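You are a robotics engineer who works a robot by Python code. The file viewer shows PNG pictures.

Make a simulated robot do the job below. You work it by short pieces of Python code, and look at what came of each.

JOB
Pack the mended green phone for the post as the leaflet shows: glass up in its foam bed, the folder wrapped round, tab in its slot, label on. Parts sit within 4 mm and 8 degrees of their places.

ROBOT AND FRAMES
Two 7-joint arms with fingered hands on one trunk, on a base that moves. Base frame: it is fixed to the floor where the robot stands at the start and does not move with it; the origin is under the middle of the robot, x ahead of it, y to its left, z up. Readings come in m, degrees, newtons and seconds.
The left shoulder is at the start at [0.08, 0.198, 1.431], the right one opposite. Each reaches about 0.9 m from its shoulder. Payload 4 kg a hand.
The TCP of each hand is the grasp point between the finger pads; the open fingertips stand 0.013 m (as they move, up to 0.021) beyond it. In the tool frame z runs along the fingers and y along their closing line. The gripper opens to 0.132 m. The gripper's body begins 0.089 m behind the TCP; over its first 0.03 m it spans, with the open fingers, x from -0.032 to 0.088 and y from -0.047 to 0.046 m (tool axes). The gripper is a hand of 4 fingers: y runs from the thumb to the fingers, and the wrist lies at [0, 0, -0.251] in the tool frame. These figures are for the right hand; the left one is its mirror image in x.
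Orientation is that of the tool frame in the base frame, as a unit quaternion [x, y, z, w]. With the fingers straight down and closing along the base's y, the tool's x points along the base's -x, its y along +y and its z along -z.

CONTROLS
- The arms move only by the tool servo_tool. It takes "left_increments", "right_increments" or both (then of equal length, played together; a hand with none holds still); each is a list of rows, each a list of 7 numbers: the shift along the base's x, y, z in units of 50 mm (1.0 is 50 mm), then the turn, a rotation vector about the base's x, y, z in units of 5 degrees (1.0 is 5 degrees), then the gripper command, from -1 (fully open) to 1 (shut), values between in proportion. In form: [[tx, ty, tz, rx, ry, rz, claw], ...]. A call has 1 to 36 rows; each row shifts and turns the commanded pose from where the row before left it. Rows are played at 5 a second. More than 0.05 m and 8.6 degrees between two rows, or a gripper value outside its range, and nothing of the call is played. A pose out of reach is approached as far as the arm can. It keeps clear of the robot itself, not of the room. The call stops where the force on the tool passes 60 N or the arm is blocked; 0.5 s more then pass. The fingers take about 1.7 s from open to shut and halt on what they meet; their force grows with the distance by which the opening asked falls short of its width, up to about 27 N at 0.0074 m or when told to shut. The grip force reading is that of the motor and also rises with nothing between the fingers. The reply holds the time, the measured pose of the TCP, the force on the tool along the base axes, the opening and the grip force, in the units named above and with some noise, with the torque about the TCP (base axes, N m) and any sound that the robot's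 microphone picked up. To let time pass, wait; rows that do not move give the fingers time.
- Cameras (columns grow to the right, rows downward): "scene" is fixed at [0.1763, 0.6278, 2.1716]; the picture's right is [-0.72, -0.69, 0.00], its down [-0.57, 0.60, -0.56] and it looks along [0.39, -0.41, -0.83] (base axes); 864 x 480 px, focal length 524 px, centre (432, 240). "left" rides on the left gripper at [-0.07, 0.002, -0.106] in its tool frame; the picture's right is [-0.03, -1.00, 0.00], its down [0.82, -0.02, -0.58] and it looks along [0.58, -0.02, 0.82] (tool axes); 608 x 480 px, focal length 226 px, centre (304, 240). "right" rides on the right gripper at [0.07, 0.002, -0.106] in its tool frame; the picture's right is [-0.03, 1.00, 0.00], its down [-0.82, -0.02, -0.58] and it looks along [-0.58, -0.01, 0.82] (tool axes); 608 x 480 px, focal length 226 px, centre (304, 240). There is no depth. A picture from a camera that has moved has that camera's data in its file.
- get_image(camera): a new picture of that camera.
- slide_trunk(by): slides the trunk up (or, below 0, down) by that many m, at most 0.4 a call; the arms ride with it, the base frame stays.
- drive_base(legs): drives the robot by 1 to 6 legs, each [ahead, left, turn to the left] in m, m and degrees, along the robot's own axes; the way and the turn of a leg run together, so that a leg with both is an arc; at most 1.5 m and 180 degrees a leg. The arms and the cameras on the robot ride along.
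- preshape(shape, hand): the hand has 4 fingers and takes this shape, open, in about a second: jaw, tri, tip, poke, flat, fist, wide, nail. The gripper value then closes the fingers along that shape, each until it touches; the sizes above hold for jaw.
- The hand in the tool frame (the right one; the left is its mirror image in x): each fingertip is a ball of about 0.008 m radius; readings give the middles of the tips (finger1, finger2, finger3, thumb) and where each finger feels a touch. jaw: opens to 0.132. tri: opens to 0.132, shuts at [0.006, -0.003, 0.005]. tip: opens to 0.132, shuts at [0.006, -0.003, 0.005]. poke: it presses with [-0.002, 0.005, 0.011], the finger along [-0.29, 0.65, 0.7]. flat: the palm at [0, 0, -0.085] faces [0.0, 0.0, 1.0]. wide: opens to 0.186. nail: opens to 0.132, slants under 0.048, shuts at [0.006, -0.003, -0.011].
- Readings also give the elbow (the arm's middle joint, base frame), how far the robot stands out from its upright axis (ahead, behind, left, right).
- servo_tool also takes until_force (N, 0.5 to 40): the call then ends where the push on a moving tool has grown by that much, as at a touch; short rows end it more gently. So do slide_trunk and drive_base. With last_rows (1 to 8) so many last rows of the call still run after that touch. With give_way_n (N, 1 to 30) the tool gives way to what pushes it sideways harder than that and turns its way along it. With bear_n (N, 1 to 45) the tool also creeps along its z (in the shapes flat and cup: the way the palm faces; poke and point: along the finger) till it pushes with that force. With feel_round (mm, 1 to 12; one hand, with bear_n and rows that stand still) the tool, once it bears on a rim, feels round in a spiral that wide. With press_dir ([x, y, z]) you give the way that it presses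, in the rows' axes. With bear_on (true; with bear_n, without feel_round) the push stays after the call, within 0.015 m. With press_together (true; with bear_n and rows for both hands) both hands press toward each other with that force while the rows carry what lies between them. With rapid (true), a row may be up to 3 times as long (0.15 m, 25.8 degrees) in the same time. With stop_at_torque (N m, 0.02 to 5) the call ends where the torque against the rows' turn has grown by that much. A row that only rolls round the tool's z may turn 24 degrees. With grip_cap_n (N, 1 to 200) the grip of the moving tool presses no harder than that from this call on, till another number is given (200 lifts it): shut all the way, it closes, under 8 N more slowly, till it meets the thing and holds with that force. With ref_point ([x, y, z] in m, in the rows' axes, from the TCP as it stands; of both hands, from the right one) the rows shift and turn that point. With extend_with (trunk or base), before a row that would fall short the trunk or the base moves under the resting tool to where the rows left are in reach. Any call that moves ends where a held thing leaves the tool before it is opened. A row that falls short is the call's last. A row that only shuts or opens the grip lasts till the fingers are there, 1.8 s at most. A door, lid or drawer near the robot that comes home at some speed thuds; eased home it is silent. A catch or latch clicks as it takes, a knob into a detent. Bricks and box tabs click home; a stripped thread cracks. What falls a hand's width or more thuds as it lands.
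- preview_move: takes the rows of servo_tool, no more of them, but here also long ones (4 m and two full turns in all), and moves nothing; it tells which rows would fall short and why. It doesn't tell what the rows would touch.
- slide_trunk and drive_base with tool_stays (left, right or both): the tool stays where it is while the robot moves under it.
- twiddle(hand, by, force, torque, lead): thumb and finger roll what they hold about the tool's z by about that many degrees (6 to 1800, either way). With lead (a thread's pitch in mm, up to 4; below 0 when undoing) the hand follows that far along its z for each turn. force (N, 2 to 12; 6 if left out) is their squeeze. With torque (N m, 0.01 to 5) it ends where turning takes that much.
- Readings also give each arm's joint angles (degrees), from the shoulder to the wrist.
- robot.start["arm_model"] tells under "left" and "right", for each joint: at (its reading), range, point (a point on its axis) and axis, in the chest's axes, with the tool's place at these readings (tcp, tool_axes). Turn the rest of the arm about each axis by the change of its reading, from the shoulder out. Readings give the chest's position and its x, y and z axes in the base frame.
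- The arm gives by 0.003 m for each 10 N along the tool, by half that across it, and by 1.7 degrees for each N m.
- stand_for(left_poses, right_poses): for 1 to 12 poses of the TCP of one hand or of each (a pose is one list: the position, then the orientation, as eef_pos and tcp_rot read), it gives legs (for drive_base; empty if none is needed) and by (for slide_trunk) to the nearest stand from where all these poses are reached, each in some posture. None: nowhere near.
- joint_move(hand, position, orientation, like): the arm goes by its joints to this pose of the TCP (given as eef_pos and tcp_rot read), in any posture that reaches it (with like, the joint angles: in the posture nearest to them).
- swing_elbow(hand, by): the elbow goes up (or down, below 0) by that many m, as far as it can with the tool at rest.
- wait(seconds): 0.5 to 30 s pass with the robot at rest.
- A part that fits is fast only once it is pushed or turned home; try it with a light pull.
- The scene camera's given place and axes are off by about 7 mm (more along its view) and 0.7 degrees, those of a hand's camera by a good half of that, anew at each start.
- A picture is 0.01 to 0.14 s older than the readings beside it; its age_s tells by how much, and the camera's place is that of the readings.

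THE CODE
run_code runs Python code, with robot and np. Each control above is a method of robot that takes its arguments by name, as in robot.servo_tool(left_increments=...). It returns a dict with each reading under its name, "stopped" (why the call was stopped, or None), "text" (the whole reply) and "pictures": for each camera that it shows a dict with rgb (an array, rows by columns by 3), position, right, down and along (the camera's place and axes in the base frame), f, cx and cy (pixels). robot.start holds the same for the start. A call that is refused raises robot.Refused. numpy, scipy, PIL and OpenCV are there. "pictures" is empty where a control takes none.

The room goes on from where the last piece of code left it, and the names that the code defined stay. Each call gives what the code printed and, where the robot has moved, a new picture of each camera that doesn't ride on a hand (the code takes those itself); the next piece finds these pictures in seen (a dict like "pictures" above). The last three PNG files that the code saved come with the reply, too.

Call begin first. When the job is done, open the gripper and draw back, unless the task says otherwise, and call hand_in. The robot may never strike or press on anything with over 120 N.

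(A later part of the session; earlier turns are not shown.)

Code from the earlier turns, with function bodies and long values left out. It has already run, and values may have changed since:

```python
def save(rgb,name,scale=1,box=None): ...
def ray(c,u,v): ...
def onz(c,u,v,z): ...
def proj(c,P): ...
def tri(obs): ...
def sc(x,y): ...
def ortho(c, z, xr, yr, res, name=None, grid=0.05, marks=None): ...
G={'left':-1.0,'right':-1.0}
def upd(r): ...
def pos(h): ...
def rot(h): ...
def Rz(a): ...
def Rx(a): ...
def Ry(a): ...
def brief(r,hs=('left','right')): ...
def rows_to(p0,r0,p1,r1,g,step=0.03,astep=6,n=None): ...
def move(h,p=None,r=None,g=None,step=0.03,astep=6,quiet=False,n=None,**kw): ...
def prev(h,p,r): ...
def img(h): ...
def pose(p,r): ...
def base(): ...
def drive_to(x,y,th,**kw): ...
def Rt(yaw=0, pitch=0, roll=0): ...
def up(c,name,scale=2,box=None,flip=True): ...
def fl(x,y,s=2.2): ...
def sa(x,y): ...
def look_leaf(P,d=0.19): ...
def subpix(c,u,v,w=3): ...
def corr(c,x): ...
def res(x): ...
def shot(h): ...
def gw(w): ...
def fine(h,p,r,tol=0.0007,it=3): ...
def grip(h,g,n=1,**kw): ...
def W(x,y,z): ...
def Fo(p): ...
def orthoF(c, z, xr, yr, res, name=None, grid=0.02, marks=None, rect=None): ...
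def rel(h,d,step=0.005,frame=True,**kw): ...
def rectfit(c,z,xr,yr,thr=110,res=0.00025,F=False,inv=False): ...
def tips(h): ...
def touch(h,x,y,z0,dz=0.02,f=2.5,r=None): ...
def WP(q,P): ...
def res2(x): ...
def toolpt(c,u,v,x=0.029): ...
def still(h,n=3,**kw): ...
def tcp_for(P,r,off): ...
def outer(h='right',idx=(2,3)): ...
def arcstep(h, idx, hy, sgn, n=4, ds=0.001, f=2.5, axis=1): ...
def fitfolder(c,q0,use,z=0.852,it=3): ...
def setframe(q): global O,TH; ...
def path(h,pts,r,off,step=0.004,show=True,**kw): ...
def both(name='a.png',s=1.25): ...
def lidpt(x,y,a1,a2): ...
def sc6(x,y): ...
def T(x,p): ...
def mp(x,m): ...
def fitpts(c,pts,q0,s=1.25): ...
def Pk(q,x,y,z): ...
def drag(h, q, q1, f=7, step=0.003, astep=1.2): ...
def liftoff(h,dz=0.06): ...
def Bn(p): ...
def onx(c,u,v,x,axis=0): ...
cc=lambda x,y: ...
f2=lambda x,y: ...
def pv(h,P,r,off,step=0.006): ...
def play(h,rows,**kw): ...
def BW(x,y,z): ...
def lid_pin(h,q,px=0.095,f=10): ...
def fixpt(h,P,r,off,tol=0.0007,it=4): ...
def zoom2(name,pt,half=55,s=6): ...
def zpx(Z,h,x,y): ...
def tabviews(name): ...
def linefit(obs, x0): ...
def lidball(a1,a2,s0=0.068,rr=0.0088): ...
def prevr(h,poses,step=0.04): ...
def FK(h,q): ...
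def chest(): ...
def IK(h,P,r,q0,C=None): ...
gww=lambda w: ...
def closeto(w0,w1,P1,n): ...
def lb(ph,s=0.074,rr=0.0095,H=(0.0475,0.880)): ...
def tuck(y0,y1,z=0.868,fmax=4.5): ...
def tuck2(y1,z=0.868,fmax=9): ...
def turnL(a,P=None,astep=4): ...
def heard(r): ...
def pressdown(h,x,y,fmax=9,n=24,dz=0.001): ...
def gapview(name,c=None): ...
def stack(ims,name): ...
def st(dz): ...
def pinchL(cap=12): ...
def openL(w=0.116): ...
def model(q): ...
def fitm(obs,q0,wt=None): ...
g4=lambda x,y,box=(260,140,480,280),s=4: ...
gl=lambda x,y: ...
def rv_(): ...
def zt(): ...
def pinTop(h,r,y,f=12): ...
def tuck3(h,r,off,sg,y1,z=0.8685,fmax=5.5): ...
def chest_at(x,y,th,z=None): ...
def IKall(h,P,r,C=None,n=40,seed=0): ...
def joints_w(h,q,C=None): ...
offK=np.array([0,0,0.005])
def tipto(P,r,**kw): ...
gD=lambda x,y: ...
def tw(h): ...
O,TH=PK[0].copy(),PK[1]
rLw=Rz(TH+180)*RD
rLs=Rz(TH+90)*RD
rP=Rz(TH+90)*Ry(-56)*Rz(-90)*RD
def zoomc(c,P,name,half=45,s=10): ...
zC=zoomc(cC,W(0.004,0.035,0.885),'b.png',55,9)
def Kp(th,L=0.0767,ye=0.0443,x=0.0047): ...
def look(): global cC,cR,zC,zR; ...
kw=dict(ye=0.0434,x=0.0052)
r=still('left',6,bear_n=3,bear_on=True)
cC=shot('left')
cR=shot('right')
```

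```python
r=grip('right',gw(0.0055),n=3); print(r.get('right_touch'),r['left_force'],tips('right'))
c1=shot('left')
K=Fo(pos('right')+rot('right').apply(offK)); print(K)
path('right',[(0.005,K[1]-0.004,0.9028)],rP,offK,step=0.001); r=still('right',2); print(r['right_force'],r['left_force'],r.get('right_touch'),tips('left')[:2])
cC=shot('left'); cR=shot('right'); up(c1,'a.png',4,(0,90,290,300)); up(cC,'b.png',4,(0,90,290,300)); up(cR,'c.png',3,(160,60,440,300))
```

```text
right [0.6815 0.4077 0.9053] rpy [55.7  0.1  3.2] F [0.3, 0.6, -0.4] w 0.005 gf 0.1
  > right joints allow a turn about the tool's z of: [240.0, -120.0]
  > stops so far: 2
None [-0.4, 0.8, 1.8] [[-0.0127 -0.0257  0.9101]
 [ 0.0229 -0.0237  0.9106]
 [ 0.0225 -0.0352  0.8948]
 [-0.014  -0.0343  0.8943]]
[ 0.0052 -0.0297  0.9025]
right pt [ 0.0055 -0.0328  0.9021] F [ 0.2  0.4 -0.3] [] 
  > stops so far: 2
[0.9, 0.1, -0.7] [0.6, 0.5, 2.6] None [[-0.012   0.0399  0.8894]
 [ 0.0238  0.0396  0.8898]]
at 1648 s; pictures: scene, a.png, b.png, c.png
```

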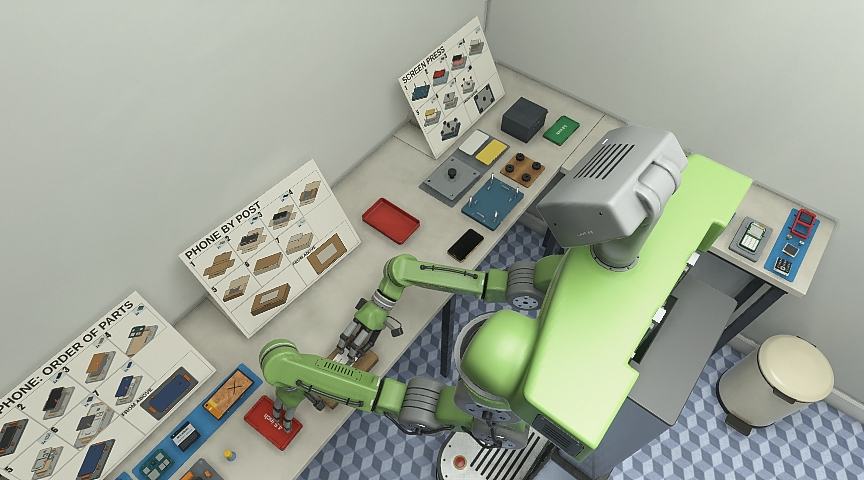

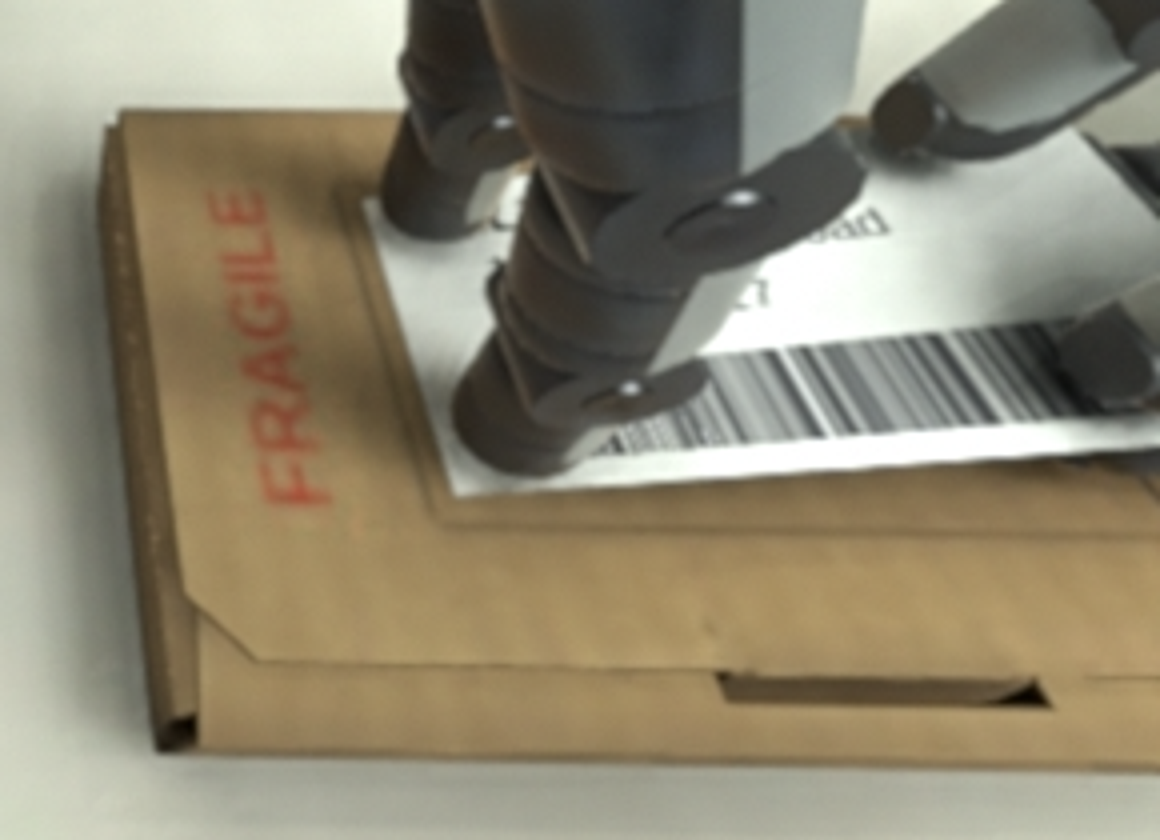

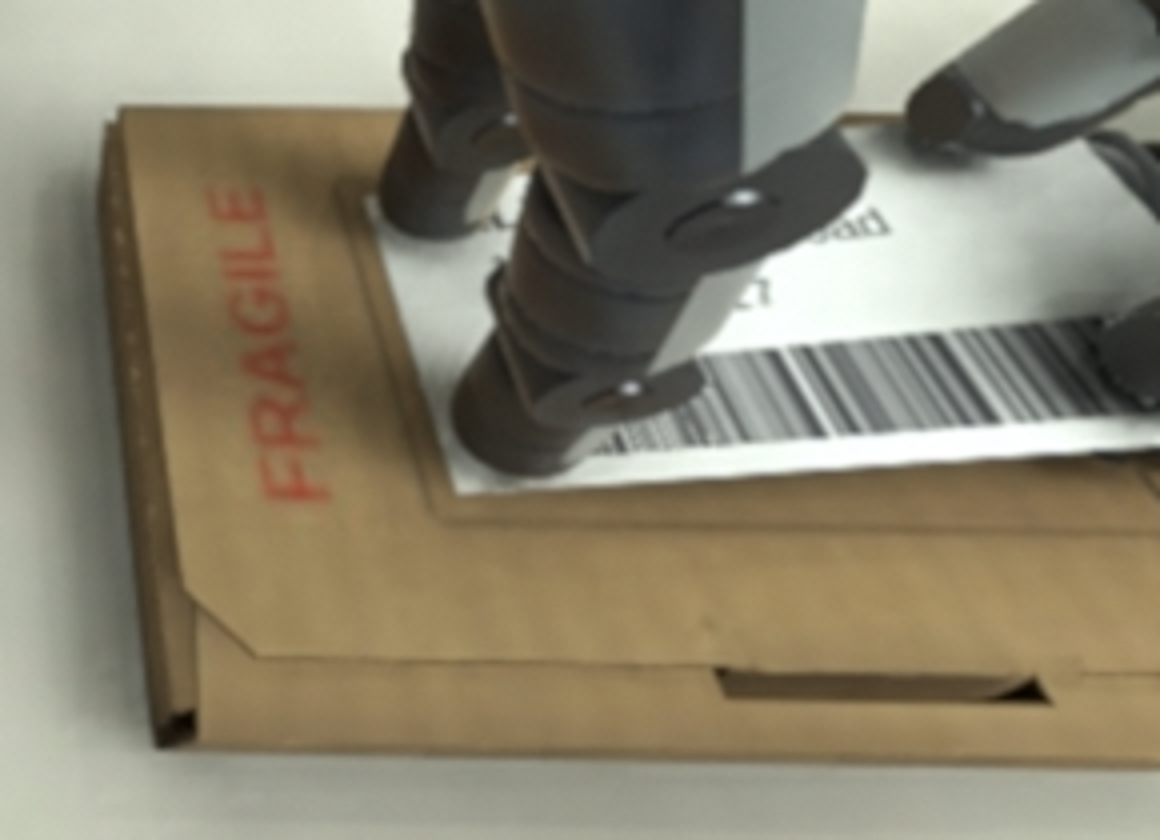

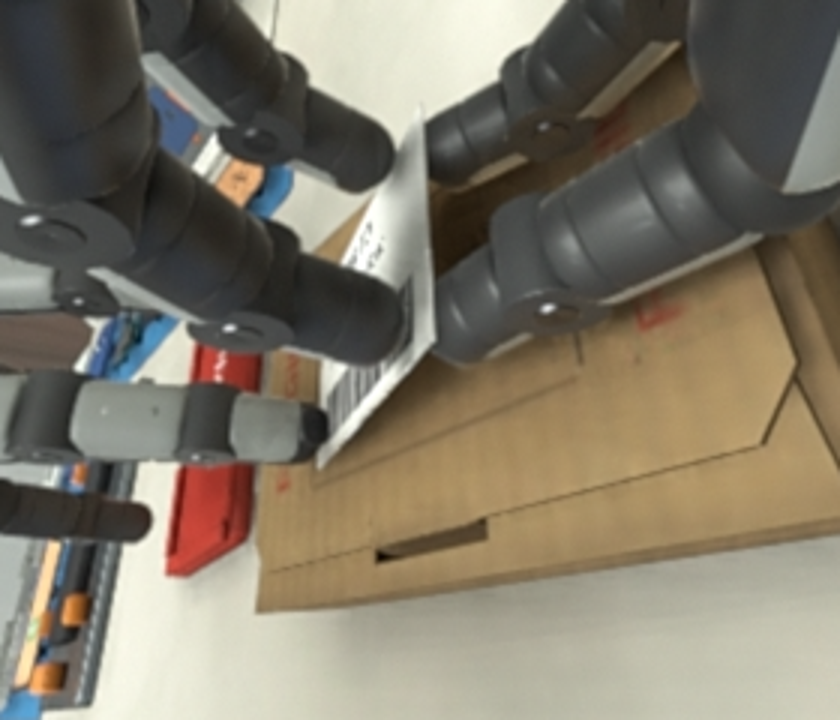

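```python
path('right',[(0.005,-0.041,0.9022)],rP,offK,step=0.0006); r=still('right',2); print(r['right_force'],r['left_force'],r.get('right_touch'),tips('left')[:2],heard(r))
c1=shot('left')
r=path('right',[(0.005,-0.050,0.9022)],rP,offK,step=0.0005); print(heard(r)); r=still('right',2); print(r['right_force'],r['left_force'],r.get('right_touch'),tips('left')[:2],heard(r))
cC=shot('left'); cR=shot('right'); up(c1,'a.png',4,(0,90,290,300)); up(cC,'b.png',4,(0,90,290,300)); up(cR,'c.png',3,(160,60,440,300))
```

```text
right pt [ 0.0047 -0.0418  0.9024] F [-0.3 -0.5 -0.1] [] 
  > stops so far: 2
[-0.1, -0.6, -0.3] [0.1, 1.3, 3.4] None [[-0.0121  0.0393  0.8887]
 [ 0.0237  0.039   0.8891]] []
right pt [ 0.0045 -0.0514  0.9017] F [ 0.4  0.6 -0.9] [] 
  > stops so far: 2
[]
[0.2, 0.0, 0.1] [-0.8, -0.5, 2.4] None [[-0.014   0.0393  0.8871]
 [ 0.0218  0.039   0.8875]] []
at 1656 s; pictures: scene, a.png, b.png, c.png
```

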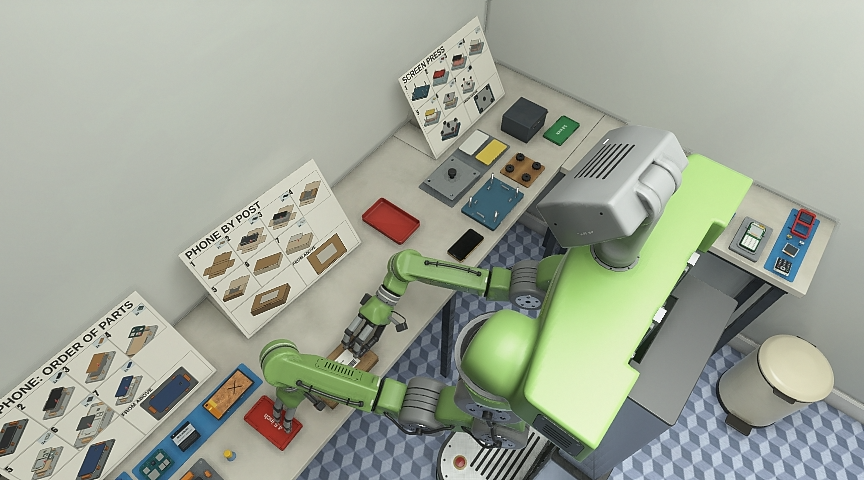

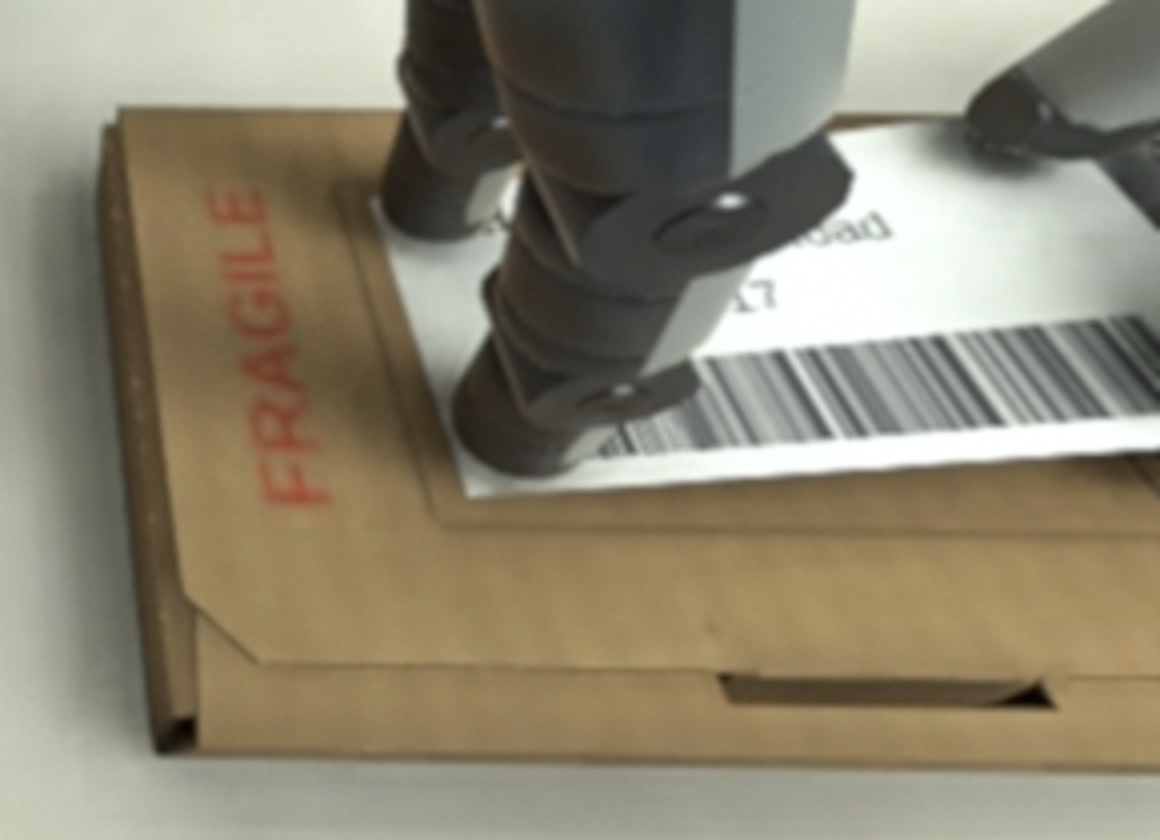

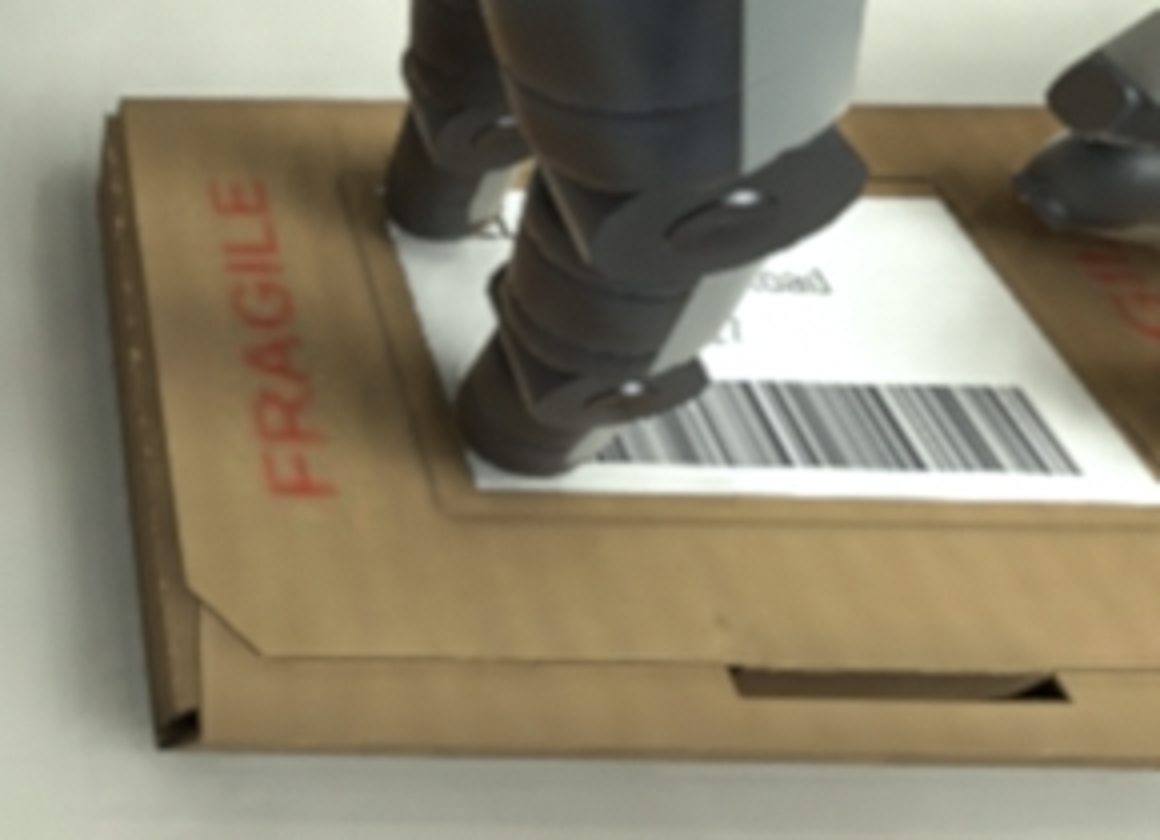

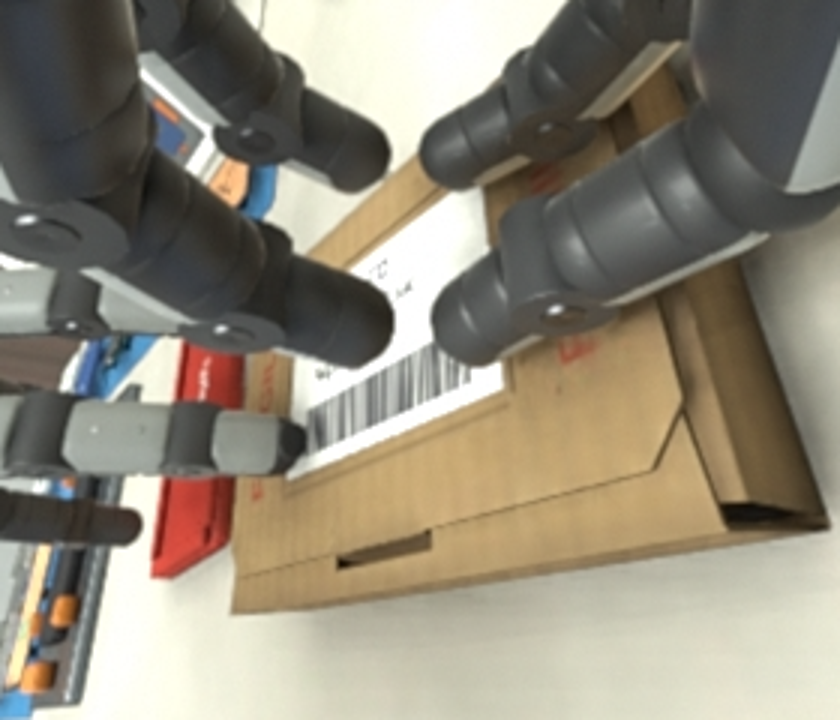

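```python
path('right',[(0.005,-0.062,0.915),(0.005,-0.13,0.96)],rP,offK,step=0.008)
rel('left',[0,0,0.012],step=0.002); rel('left',[0,0,0.025],step=0.008)
move('left',W(0.004,0.01,0.925),rLw,step=0.012,quiet=True); still('left',3)
cA=shot('left'); up(cA,'a.png',2)
orthoF(cA,0.8795,(-0.065,0.065),(-0.1,0.1),0.00016,'b.png',grid=0.01)
```

```text
right pt [ 0.0064 -0.1289  0.9606] F [ 0.   0.7 -1. ] [] 
  > stops so far: 2
left Fo [0.0041 0.1129 0.9029] F [-0.9, 0.1, 0.0] 
left Fo [0.0048 0.1117 0.9282] F [0.2, 0.2, -0.8]
at 1665 s; pictures: scene, a.png, b.png
```

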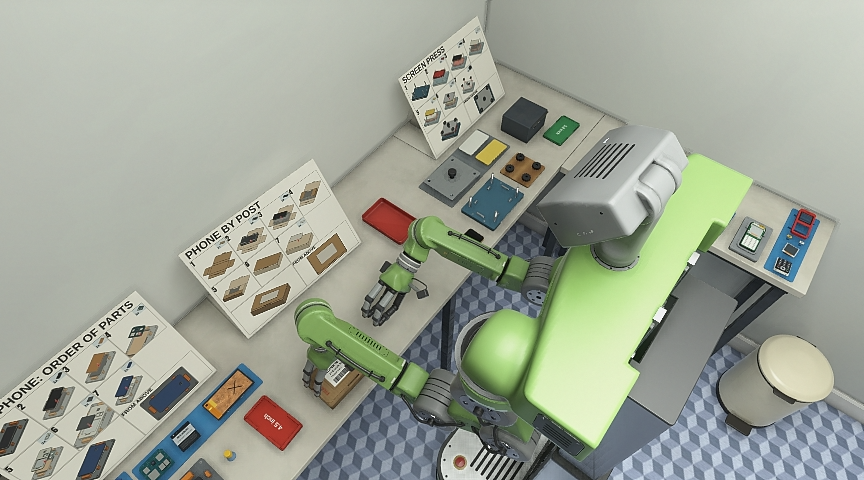

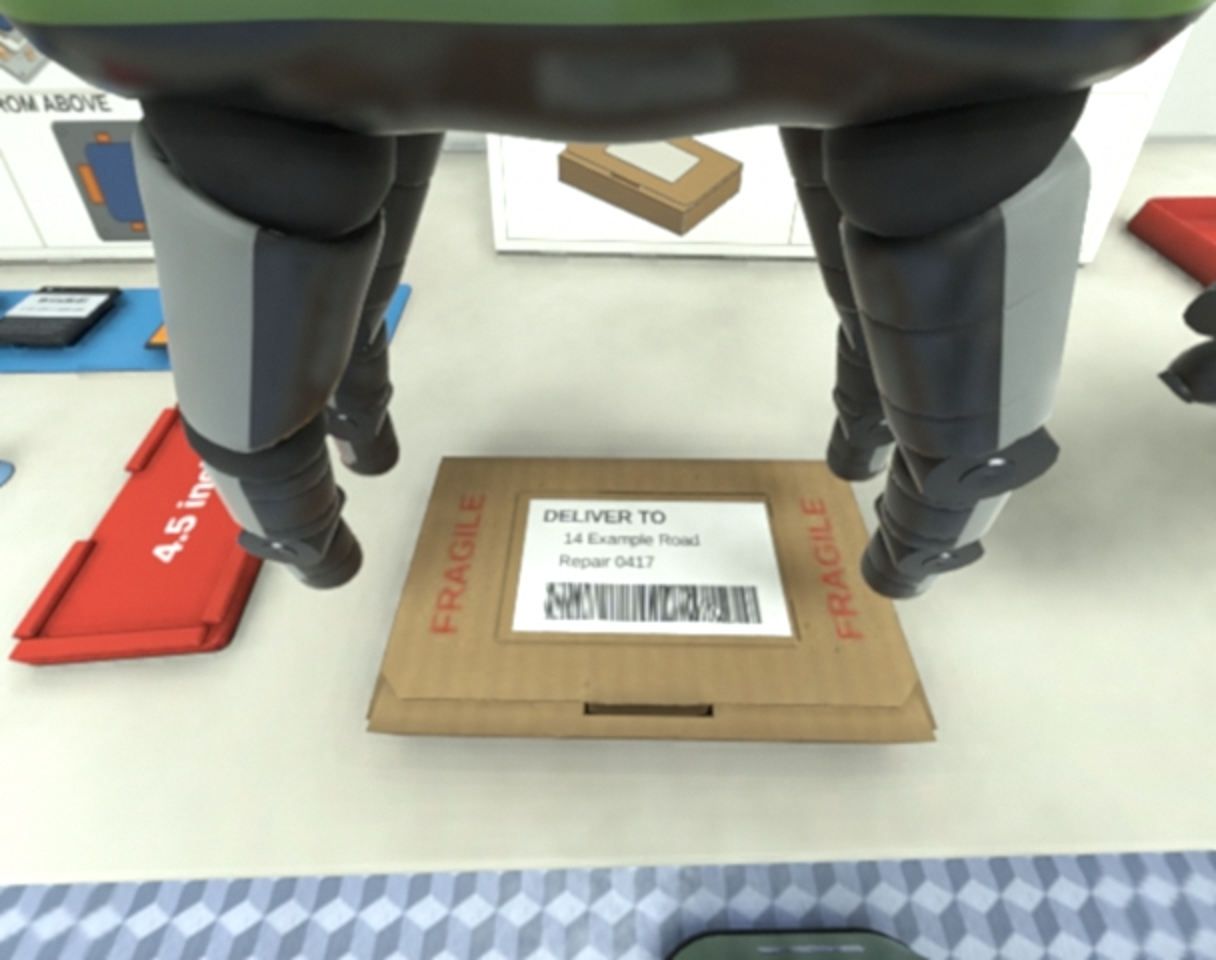

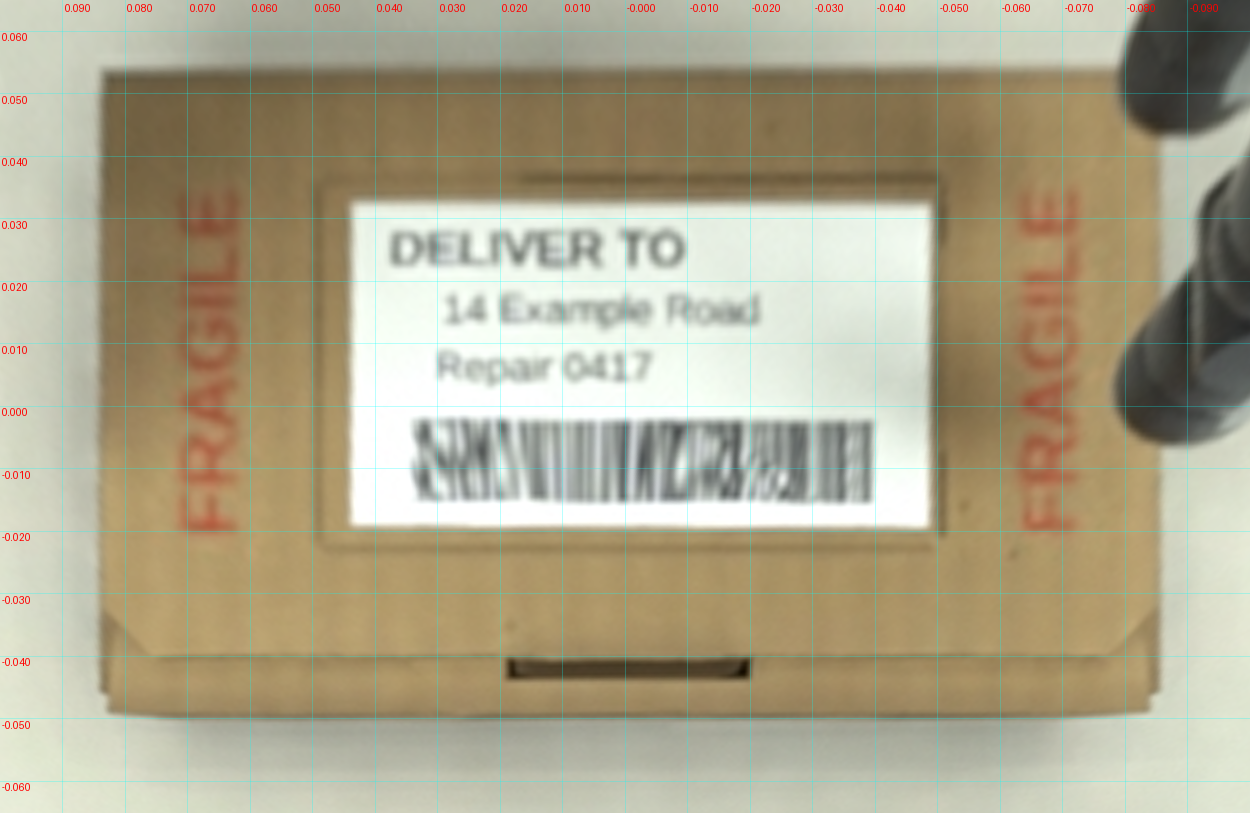

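```python
def press4(w,x,y,f=12,hold=10):
    move('left',W(x,y,0.915),rLw,g=gw(w),step=0.01,quiet=True); still('left',5)
    fine('left',W(x,y,0.900),rLw,it=2)
    r=play('left',[[0,0,-0.001/0.05,0,0,0,G['left']]]*14,until_force=2.0)
    r=still('left',hold,bear_n=f); print(tips('left'),r['left_force'],[t is not None for t in (r.get('left_touch') or [])],heard(r))
    c=shot('left')
    rel('left',[0,0,0.012],step=0.002); rel('left',[0,0,0.012],step=0.006)
    return c
c1=press4(0.054,0.0055,-0.002)
c2=press4(0.004,0.0055,-0.002)
up(c1,'a.png',2); up(c2,'c.png',2)
move('left',W(0.004,0.0,0.925),rLw,g=-1,step=0.012,quiet=True); still('left',8)
cA=shot('left')
orthoF(cA,0.8795,(-0.065,0.065),(-0.1,0.1),0.00016,'b.png',grid=0.01);
```

```text
left [0.6799 0.4397 0.8976] rpy [  -0.1    0.6 -176.6] F [-0.1, 0.3, 0.5] w 0.0541 gf 0.1
  > left joints allow a turn about the tool's z of: [210.0, -150.0]
  > stops so far: 2
[[-0.0135 -0.038   0.8889]
 [ 0.0223 -0.0375  0.8892]
 [ 0.022   0.0314  0.8887]
 [-0.014   0.0317  0.8888]] [-2.9, -0.9, 12.7] [True, True, True, False] []
left Fo [ 0.004  -0.003   0.8999] F [1.5, -0.3, 0.0] 
left Fo [ 0.004  -0.0037  0.9101] F [0.9, -0.1, -0.2] 
left [0.6792 0.4403 0.9007] rpy [   0.     0.2 -176.4] F [0.0, 0.1, -0.2] w 0.0034 gf 0.1
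  > left joints allow a turn about the tool's z of: [210.0, -160.0]
  > stops so far: 2
[[-0.0136 -0.0068  0.8888]
 [ 0.0233 -0.0076  0.8893]
 [ 0.023   0.0051  0.8893]
 [-0.0139  0.0059  0.8891]] [-0.7, 1.2, 8.0] [False, False, False, True] []
left Fo [0.0058 0.0006 0.8926] F [-0.6, -0.5, 3.5] stopped in row 3 (left hand): the held thing left the tool; the commanded pose is now the measured one
left Fo [ 0.0053 -0.0011  0.9036] F [-0.1, -0.2, 0.4]
at 1688 s; pictures: scene, a.png, c.png, b.png
```

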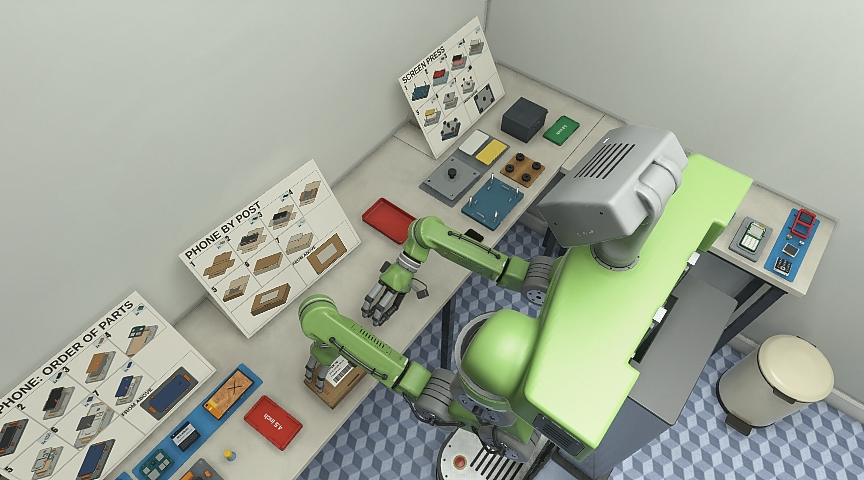

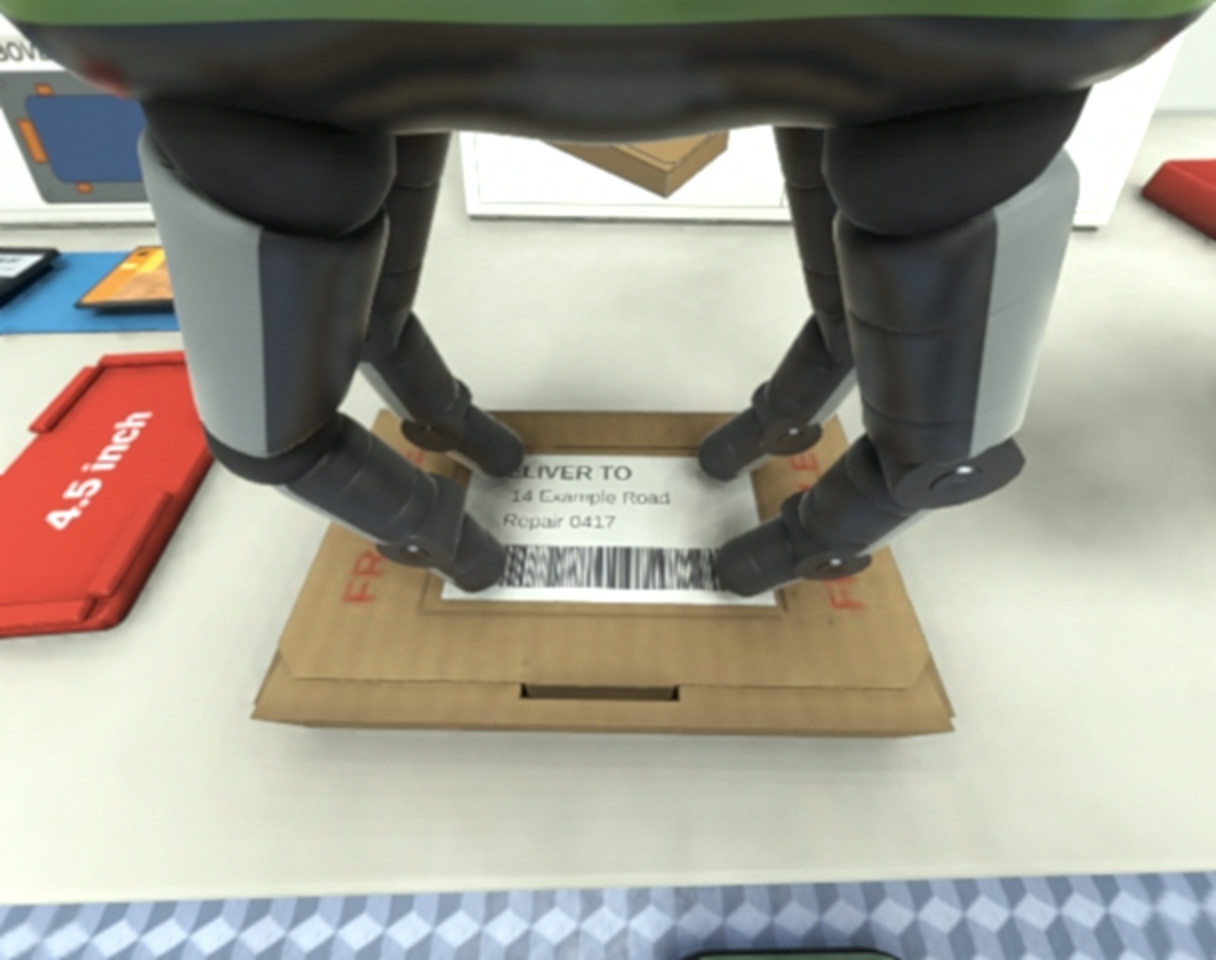

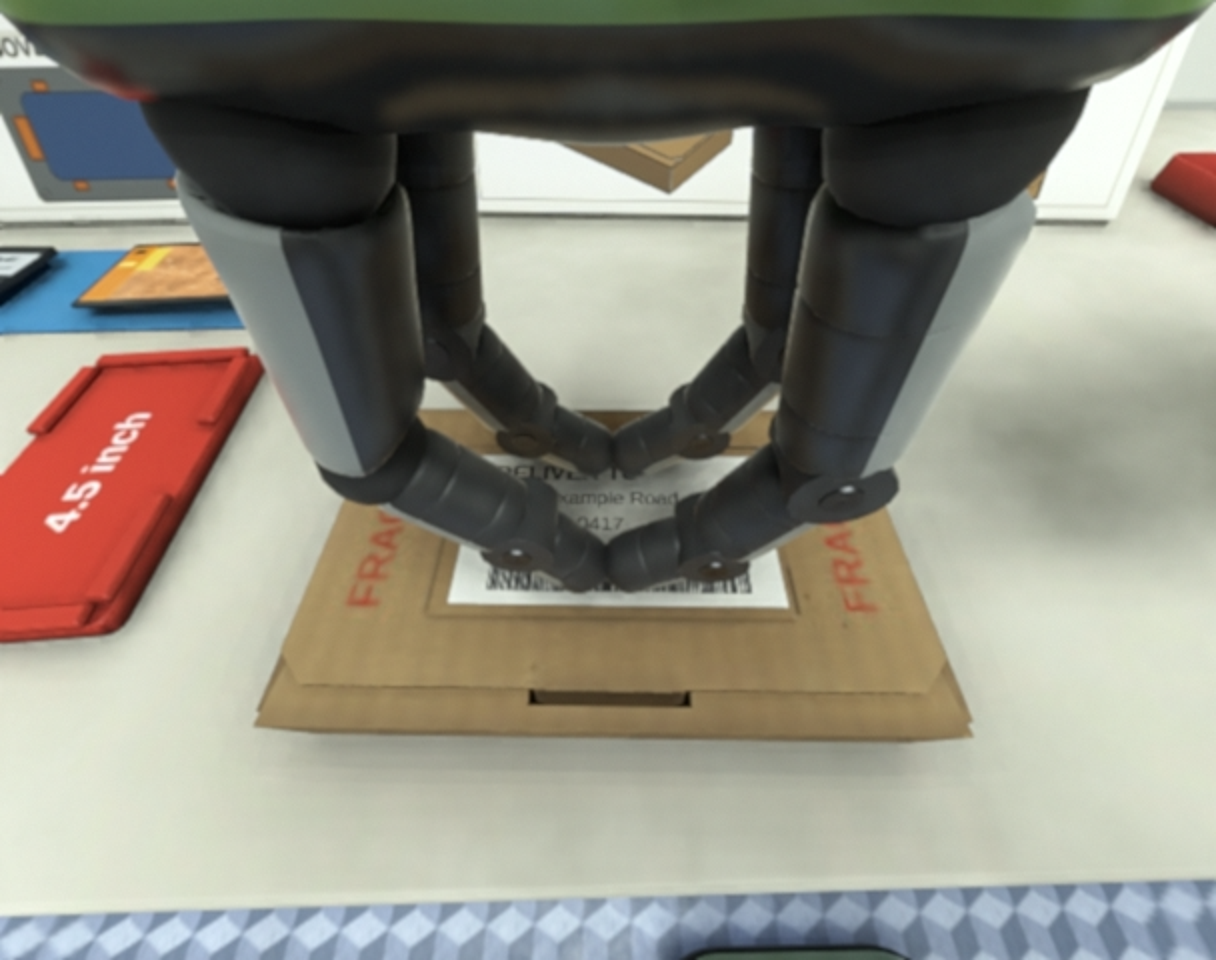

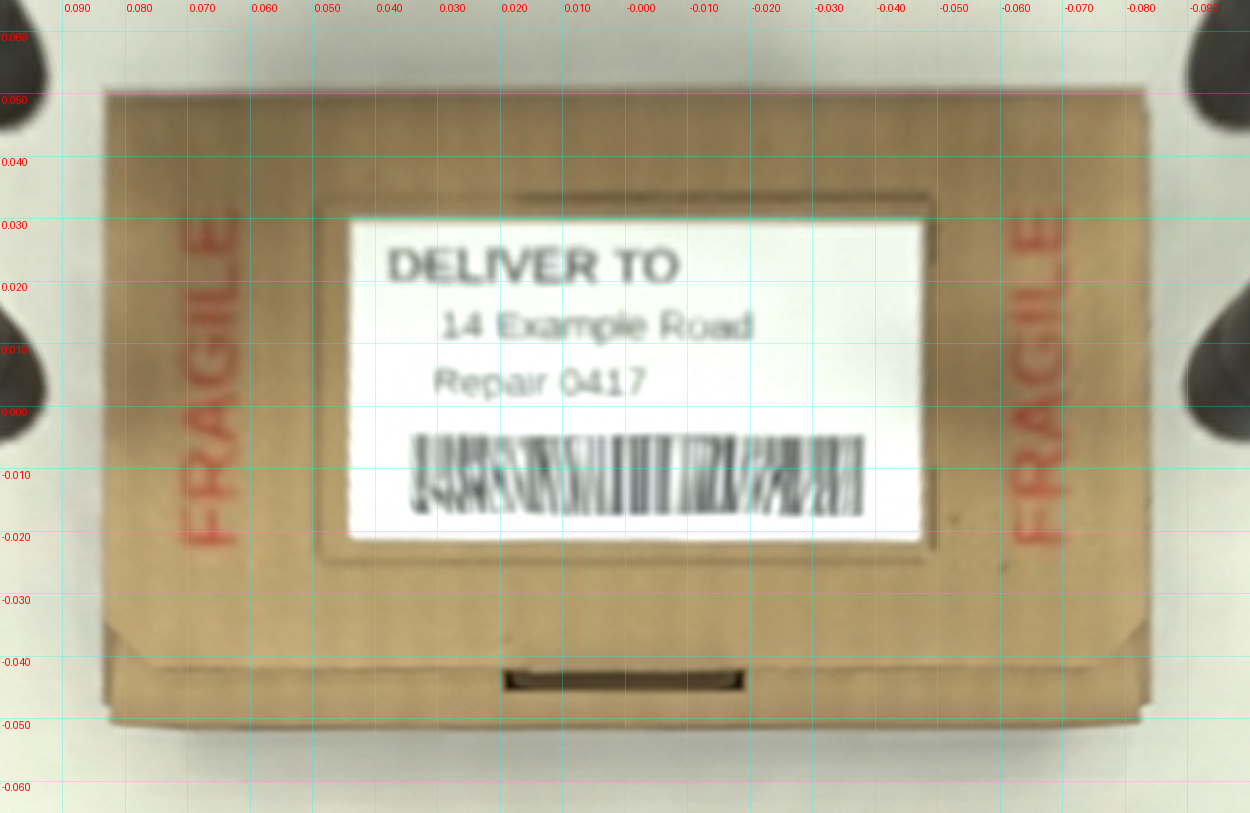

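```python
move('left',W(0.0045,0.088,0.915),rLw,step=0.012,quiet=True)
grip('right',1,n=2,grip_cap_n=10)
path('right',[(0.0045,-0.075,0.925),(0.0045,-0.064,0.902)],rP,offK,step=0.006); fixpt('right',(0.0045,-0.064,0.901),rP,offK)
r=play('right',[[0,0,-0.001/0.05,0,0,0,1]]*14,until_force=2.0)
r=still('right',8,bear_n=7,press_dir=[0,0,-1],bear_on=True); print('R',tips('right'),r['right_force'],r.get('right_touch'),heard(r))
fine('left',W(0.0045,0.088,0.898),rLw,it=2)
r=play('left',[[0,0,-0.001/0.05,0,0,0,-1]]*12,until_force=1.5)
r=still('left',6,bear_n=3); print('L',tips('left')[:2],Rz(-TH).apply(r['left_force']),r.get('left_touch'),r['right_force'])
c0=shot('left'); R0=shot('right')
for i in range(3):
    d=Rz(TH).apply([0,0.001,0])
    r=play('left',[list(d/0.05)+[0,0,0,-1]]+[[0]*6+[-1]]*3,bear_n=3)
    print(tips('left')[:2].mean(0),Rz(-TH).apply(r['left_force']).round(1),Rz(-TH).apply(r['right_force']).round(1),heard(r))
c1=shot('left'); R1=shot('right')
orthoF(c0,0.8795,(-0.06,0.06),(-0.06,0.1),0.00016,'a.png',grid=0.01);orthoF(c1,0.8795,(-0.06,0.06),(-0.06,0.1),0.00016,'b.png',grid=0.01);
```

```text
right [0.6875 0.3059 0.9637] rpy [56.4  0.1  3.3] F [0.7, -0.1, -0.5] w 0.0002 gf 9.8
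  > right joints allow a turn about the tool's z of: [230.0, -140.0]
  > stops so far: 2
right pt [ 0.0043 -0.0631  0.9028] F [-0.5  0.3 -0.9] [] 
  > stops so far: 2
right fix [ 0.004  -0.0644  0.9009] [0.7, -0.5, -1.0]
R [[-0.0127 -0.0613  0.9001]
 [ 0.0228 -0.0602  0.9018]
 [ 0.0228 -0.0655  0.8936]
 [-0.0143 -0.0673  0.8917]] [-1.5, -2.8, 7.1] [None, None, [-0.0172, -0.0226, -0.001], None] []
left [0.6735 0.5306 0.8996] rpy [   0.     0.3 -176.3] F [0.4, -0.2, 0.4] w 0.1313 gf 0.0
  > left joints allow a turn about the tool's z of: [200.0, -160.0]
  > stops so far: 2
L [[-0.0119  0.0161  0.8858]
 [ 0.0241  0.0161  0.8868]] [-0.2995  0.0175  2.2   ] [[-0.0173, 0.074, 0.0122], [0.0183, 0.0742, 0.0121], None, None] [-0.3, -3.6, 7.3]
[0.0046 0.0153 0.8855] [-0.3 -0.9  2.1] [-1.  -1.1  6. ] []
[0.0066 0.0171 0.8866] [ 0.7 -1.4  2.8] [-0.6 -2.7  6.7] []
[0.0033 0.0173 0.8859] [ 0.  -1.   1.2] [-0.5 -3.   6.5] []
at 1710 s; pictures: scene, a.png, b.png
```

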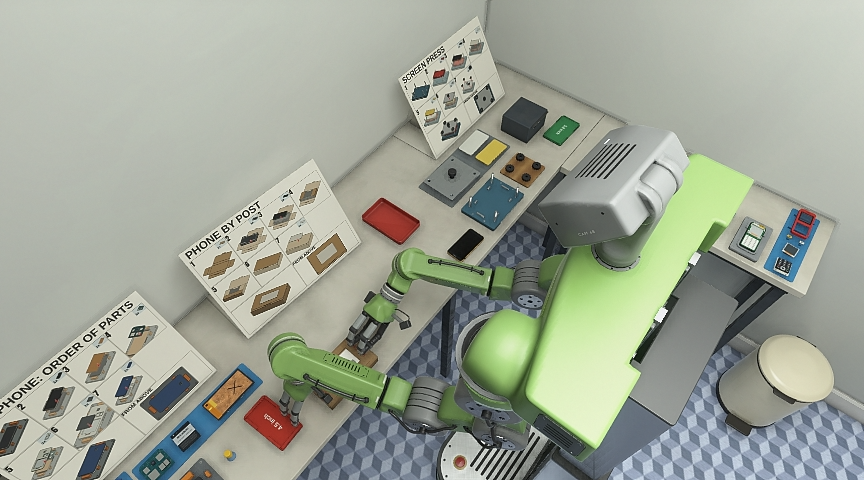

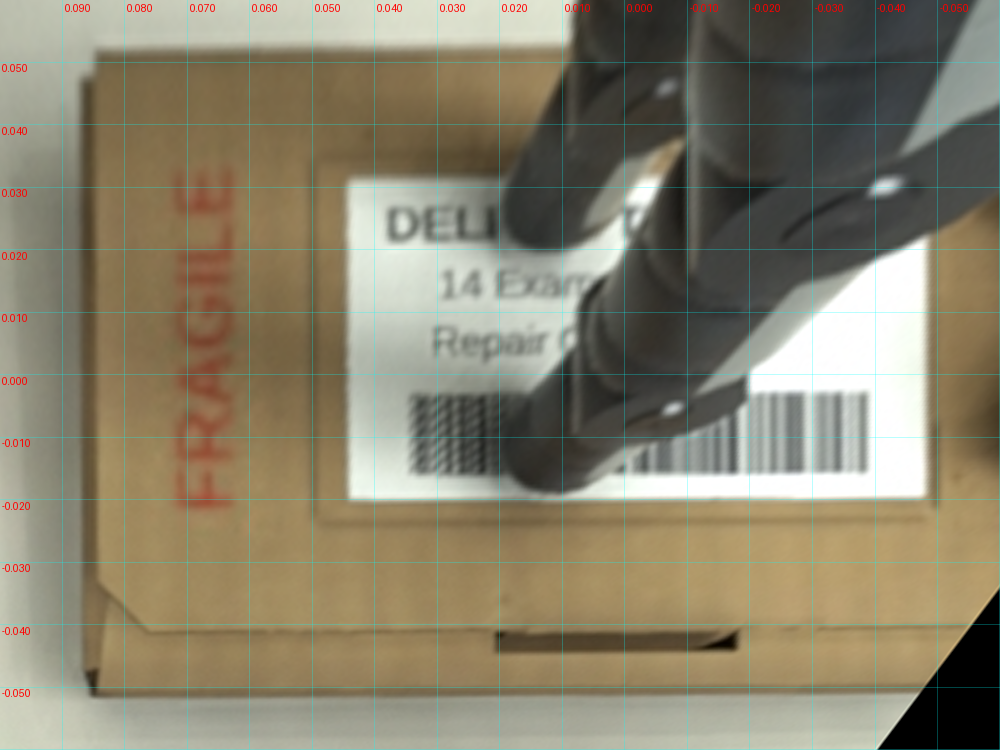

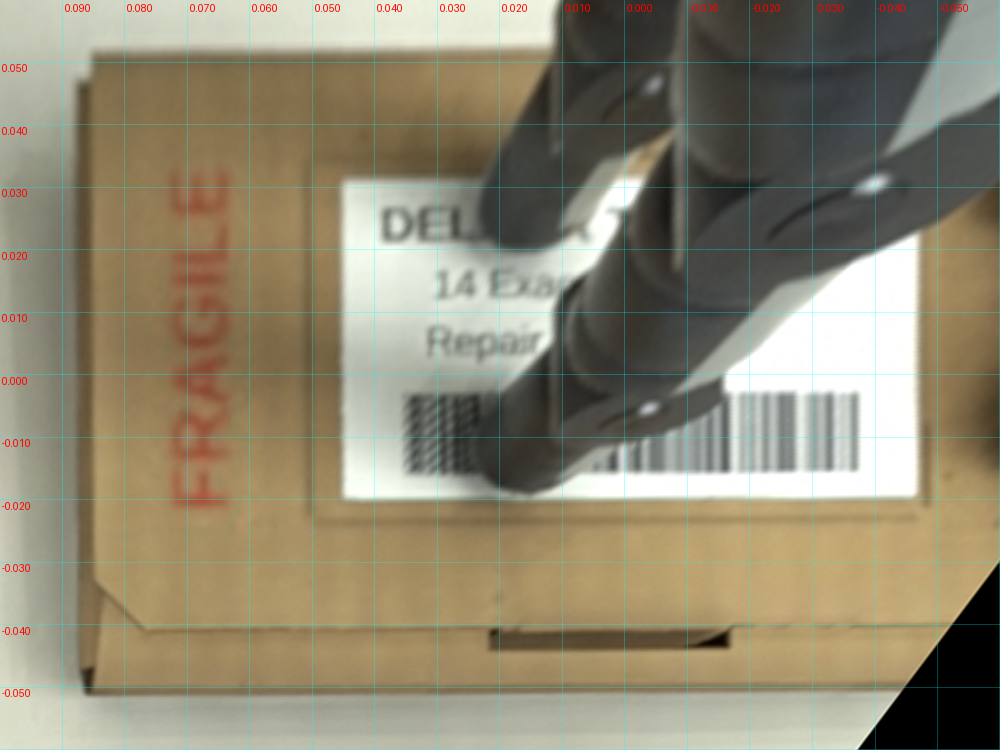

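```python
def wipe(x,y0,y1,f=5):
    rel('left',[0,0,0.008],step=0.002)
    move('left',W(x,y0+0.074,0.902),rLw,step=0.008,quiet=True); still('left',2); fine('left',W(x,y0+0.074,0.898),rLw,it=2)
    play('left',[[0,0,-0.001/0.05,0,0,0,-1]]*12,until_force=1.5)
    still('left',5,bear_n=f)
    n=int(abs(y1-y0)/0.002); d=Rz(TH).apply([0,(y1-y0)/n,0])
    for k in range(3):
        r=play('left',[list(d/0.05)+[0,0,0,-1]]*(n//3),bear_n=f)
        print(tips('left')[:2].round(4).tolist(),Rz(-TH).apply(r['left_force']).round(1),Rz(-TH).apply(r['right_force']).round(1),heard(r),r['stopped'])
        if r['stopped']: break
wipe(0.0045,-0.024,0.037)
c1=shot('left'); orthoF(c1,0.8795,(-0.06,0.06),(-0.06,0.1),0.00016,'a.png',grid=0.01);
```

```text
left Fo [0.0041 0.0928 0.8984] F [-0.4, 0.4, 0.1] 
left [0.675  0.4923 0.8991] rpy [   0.4    0.3 -176.8] F [0.6, -0.8, -0.2] w 0.1314 gf 0.1
  > left joints allow a turn about the tool's z of: [210.0, -160.0]
  > stops so far: 2
[[-0.0138, -0.0017, 0.8852], [0.0216, -0.0025, 0.8854]] [ 0.  -3.2  5.8] [ 0.5 -0.1  6.1] [] None
[[-0.0133, 0.0168, 0.8848], [0.0227, 0.0171, 0.8865]] [-0.1 -3.   4.3] [ 0.3 -0.3  6.7] [] None
[[-0.0133, 0.0357, 0.8839], [0.0226, 0.0351, 0.8852]] [-0.7 -3.6  5.7] [0.4 0.2 6.3] [] None
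at 1725 s; pictures: scene, a.png
```

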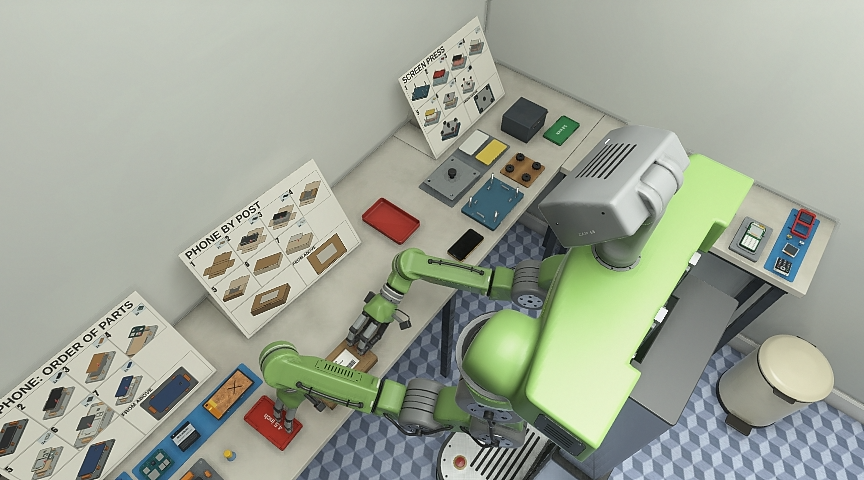

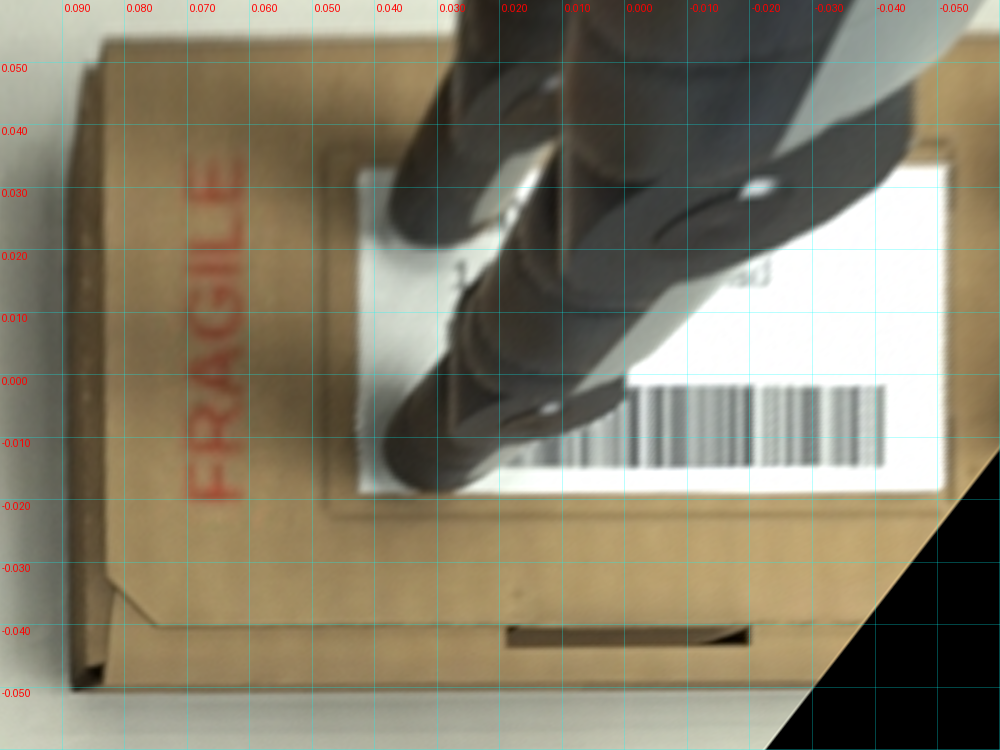

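```python
wipe(0.022,-0.024,0.037)
rel('left',[0,0,0.012],step=0.002); rel('left',[0,0,0.03],step=0.008)
rel('right',[0,0,0.012],step=0.002)
path('right',[(0.005,-0.08,0.93),(0.005,-0.17,0.98)],rP,offK,step=0.01)
move('left',W(0.004,0.0,0.925),rLw,step=0.012,quiet=True); still('left',4)
cA=shot('left'); up(cA,'a.png',2)
orthoF(cA,0.8795,(-0.065,0.065),(-0.1,0.1),0.00016,'b.png',grid=0.01)
```

```text
left Fo [0.0041 0.1115 0.8954] F [0.3, -0.3, 0.1] 
left [0.6943 0.4943 0.8986] rpy [  -0.2    0.  -176.9] F [-0.1, -0.1, 0.2] w 0.1314 gf 0.0
  > left joints allow a turn about the tool's z of: [210.0, -160.0]
  > stops so far: 2
[[0.0039, -0.0067, 0.8851], [0.0398, -0.004, 0.8857]] [-0.4 -3.6  5.4] [ 0.4 -0.3  7.4] [] None
[[0.0039, 0.0153, 0.8867], [0.0402, 0.0153, 0.8859]] [-0.8 -2.6  4.5] [0.2 0.2 6.9] [] None
[[0.0045, 0.0363, 0.8864], [0.04, 0.0343, 0.8864]] [ 0.1 -1.7  4.2] [0.6 1.1 6.8] [] None
left Fo [0.0222 0.1113 0.8987] F [-0.3, 0.0, 0.7] 
left Fo [0.0231 0.1116 0.9302] F [0.0, 0.4, 0.6] 
right Fo [ 0.0054 -0.067   0.9029] F [-0.4, -0.6, -0.2] 
right pt [ 0.004  -0.1706  0.981 ] F [-0.3 -0.5  0.3] [] 
  > stops so far: 2
at 1752 s; pictures: scene, a.png, b.png
```

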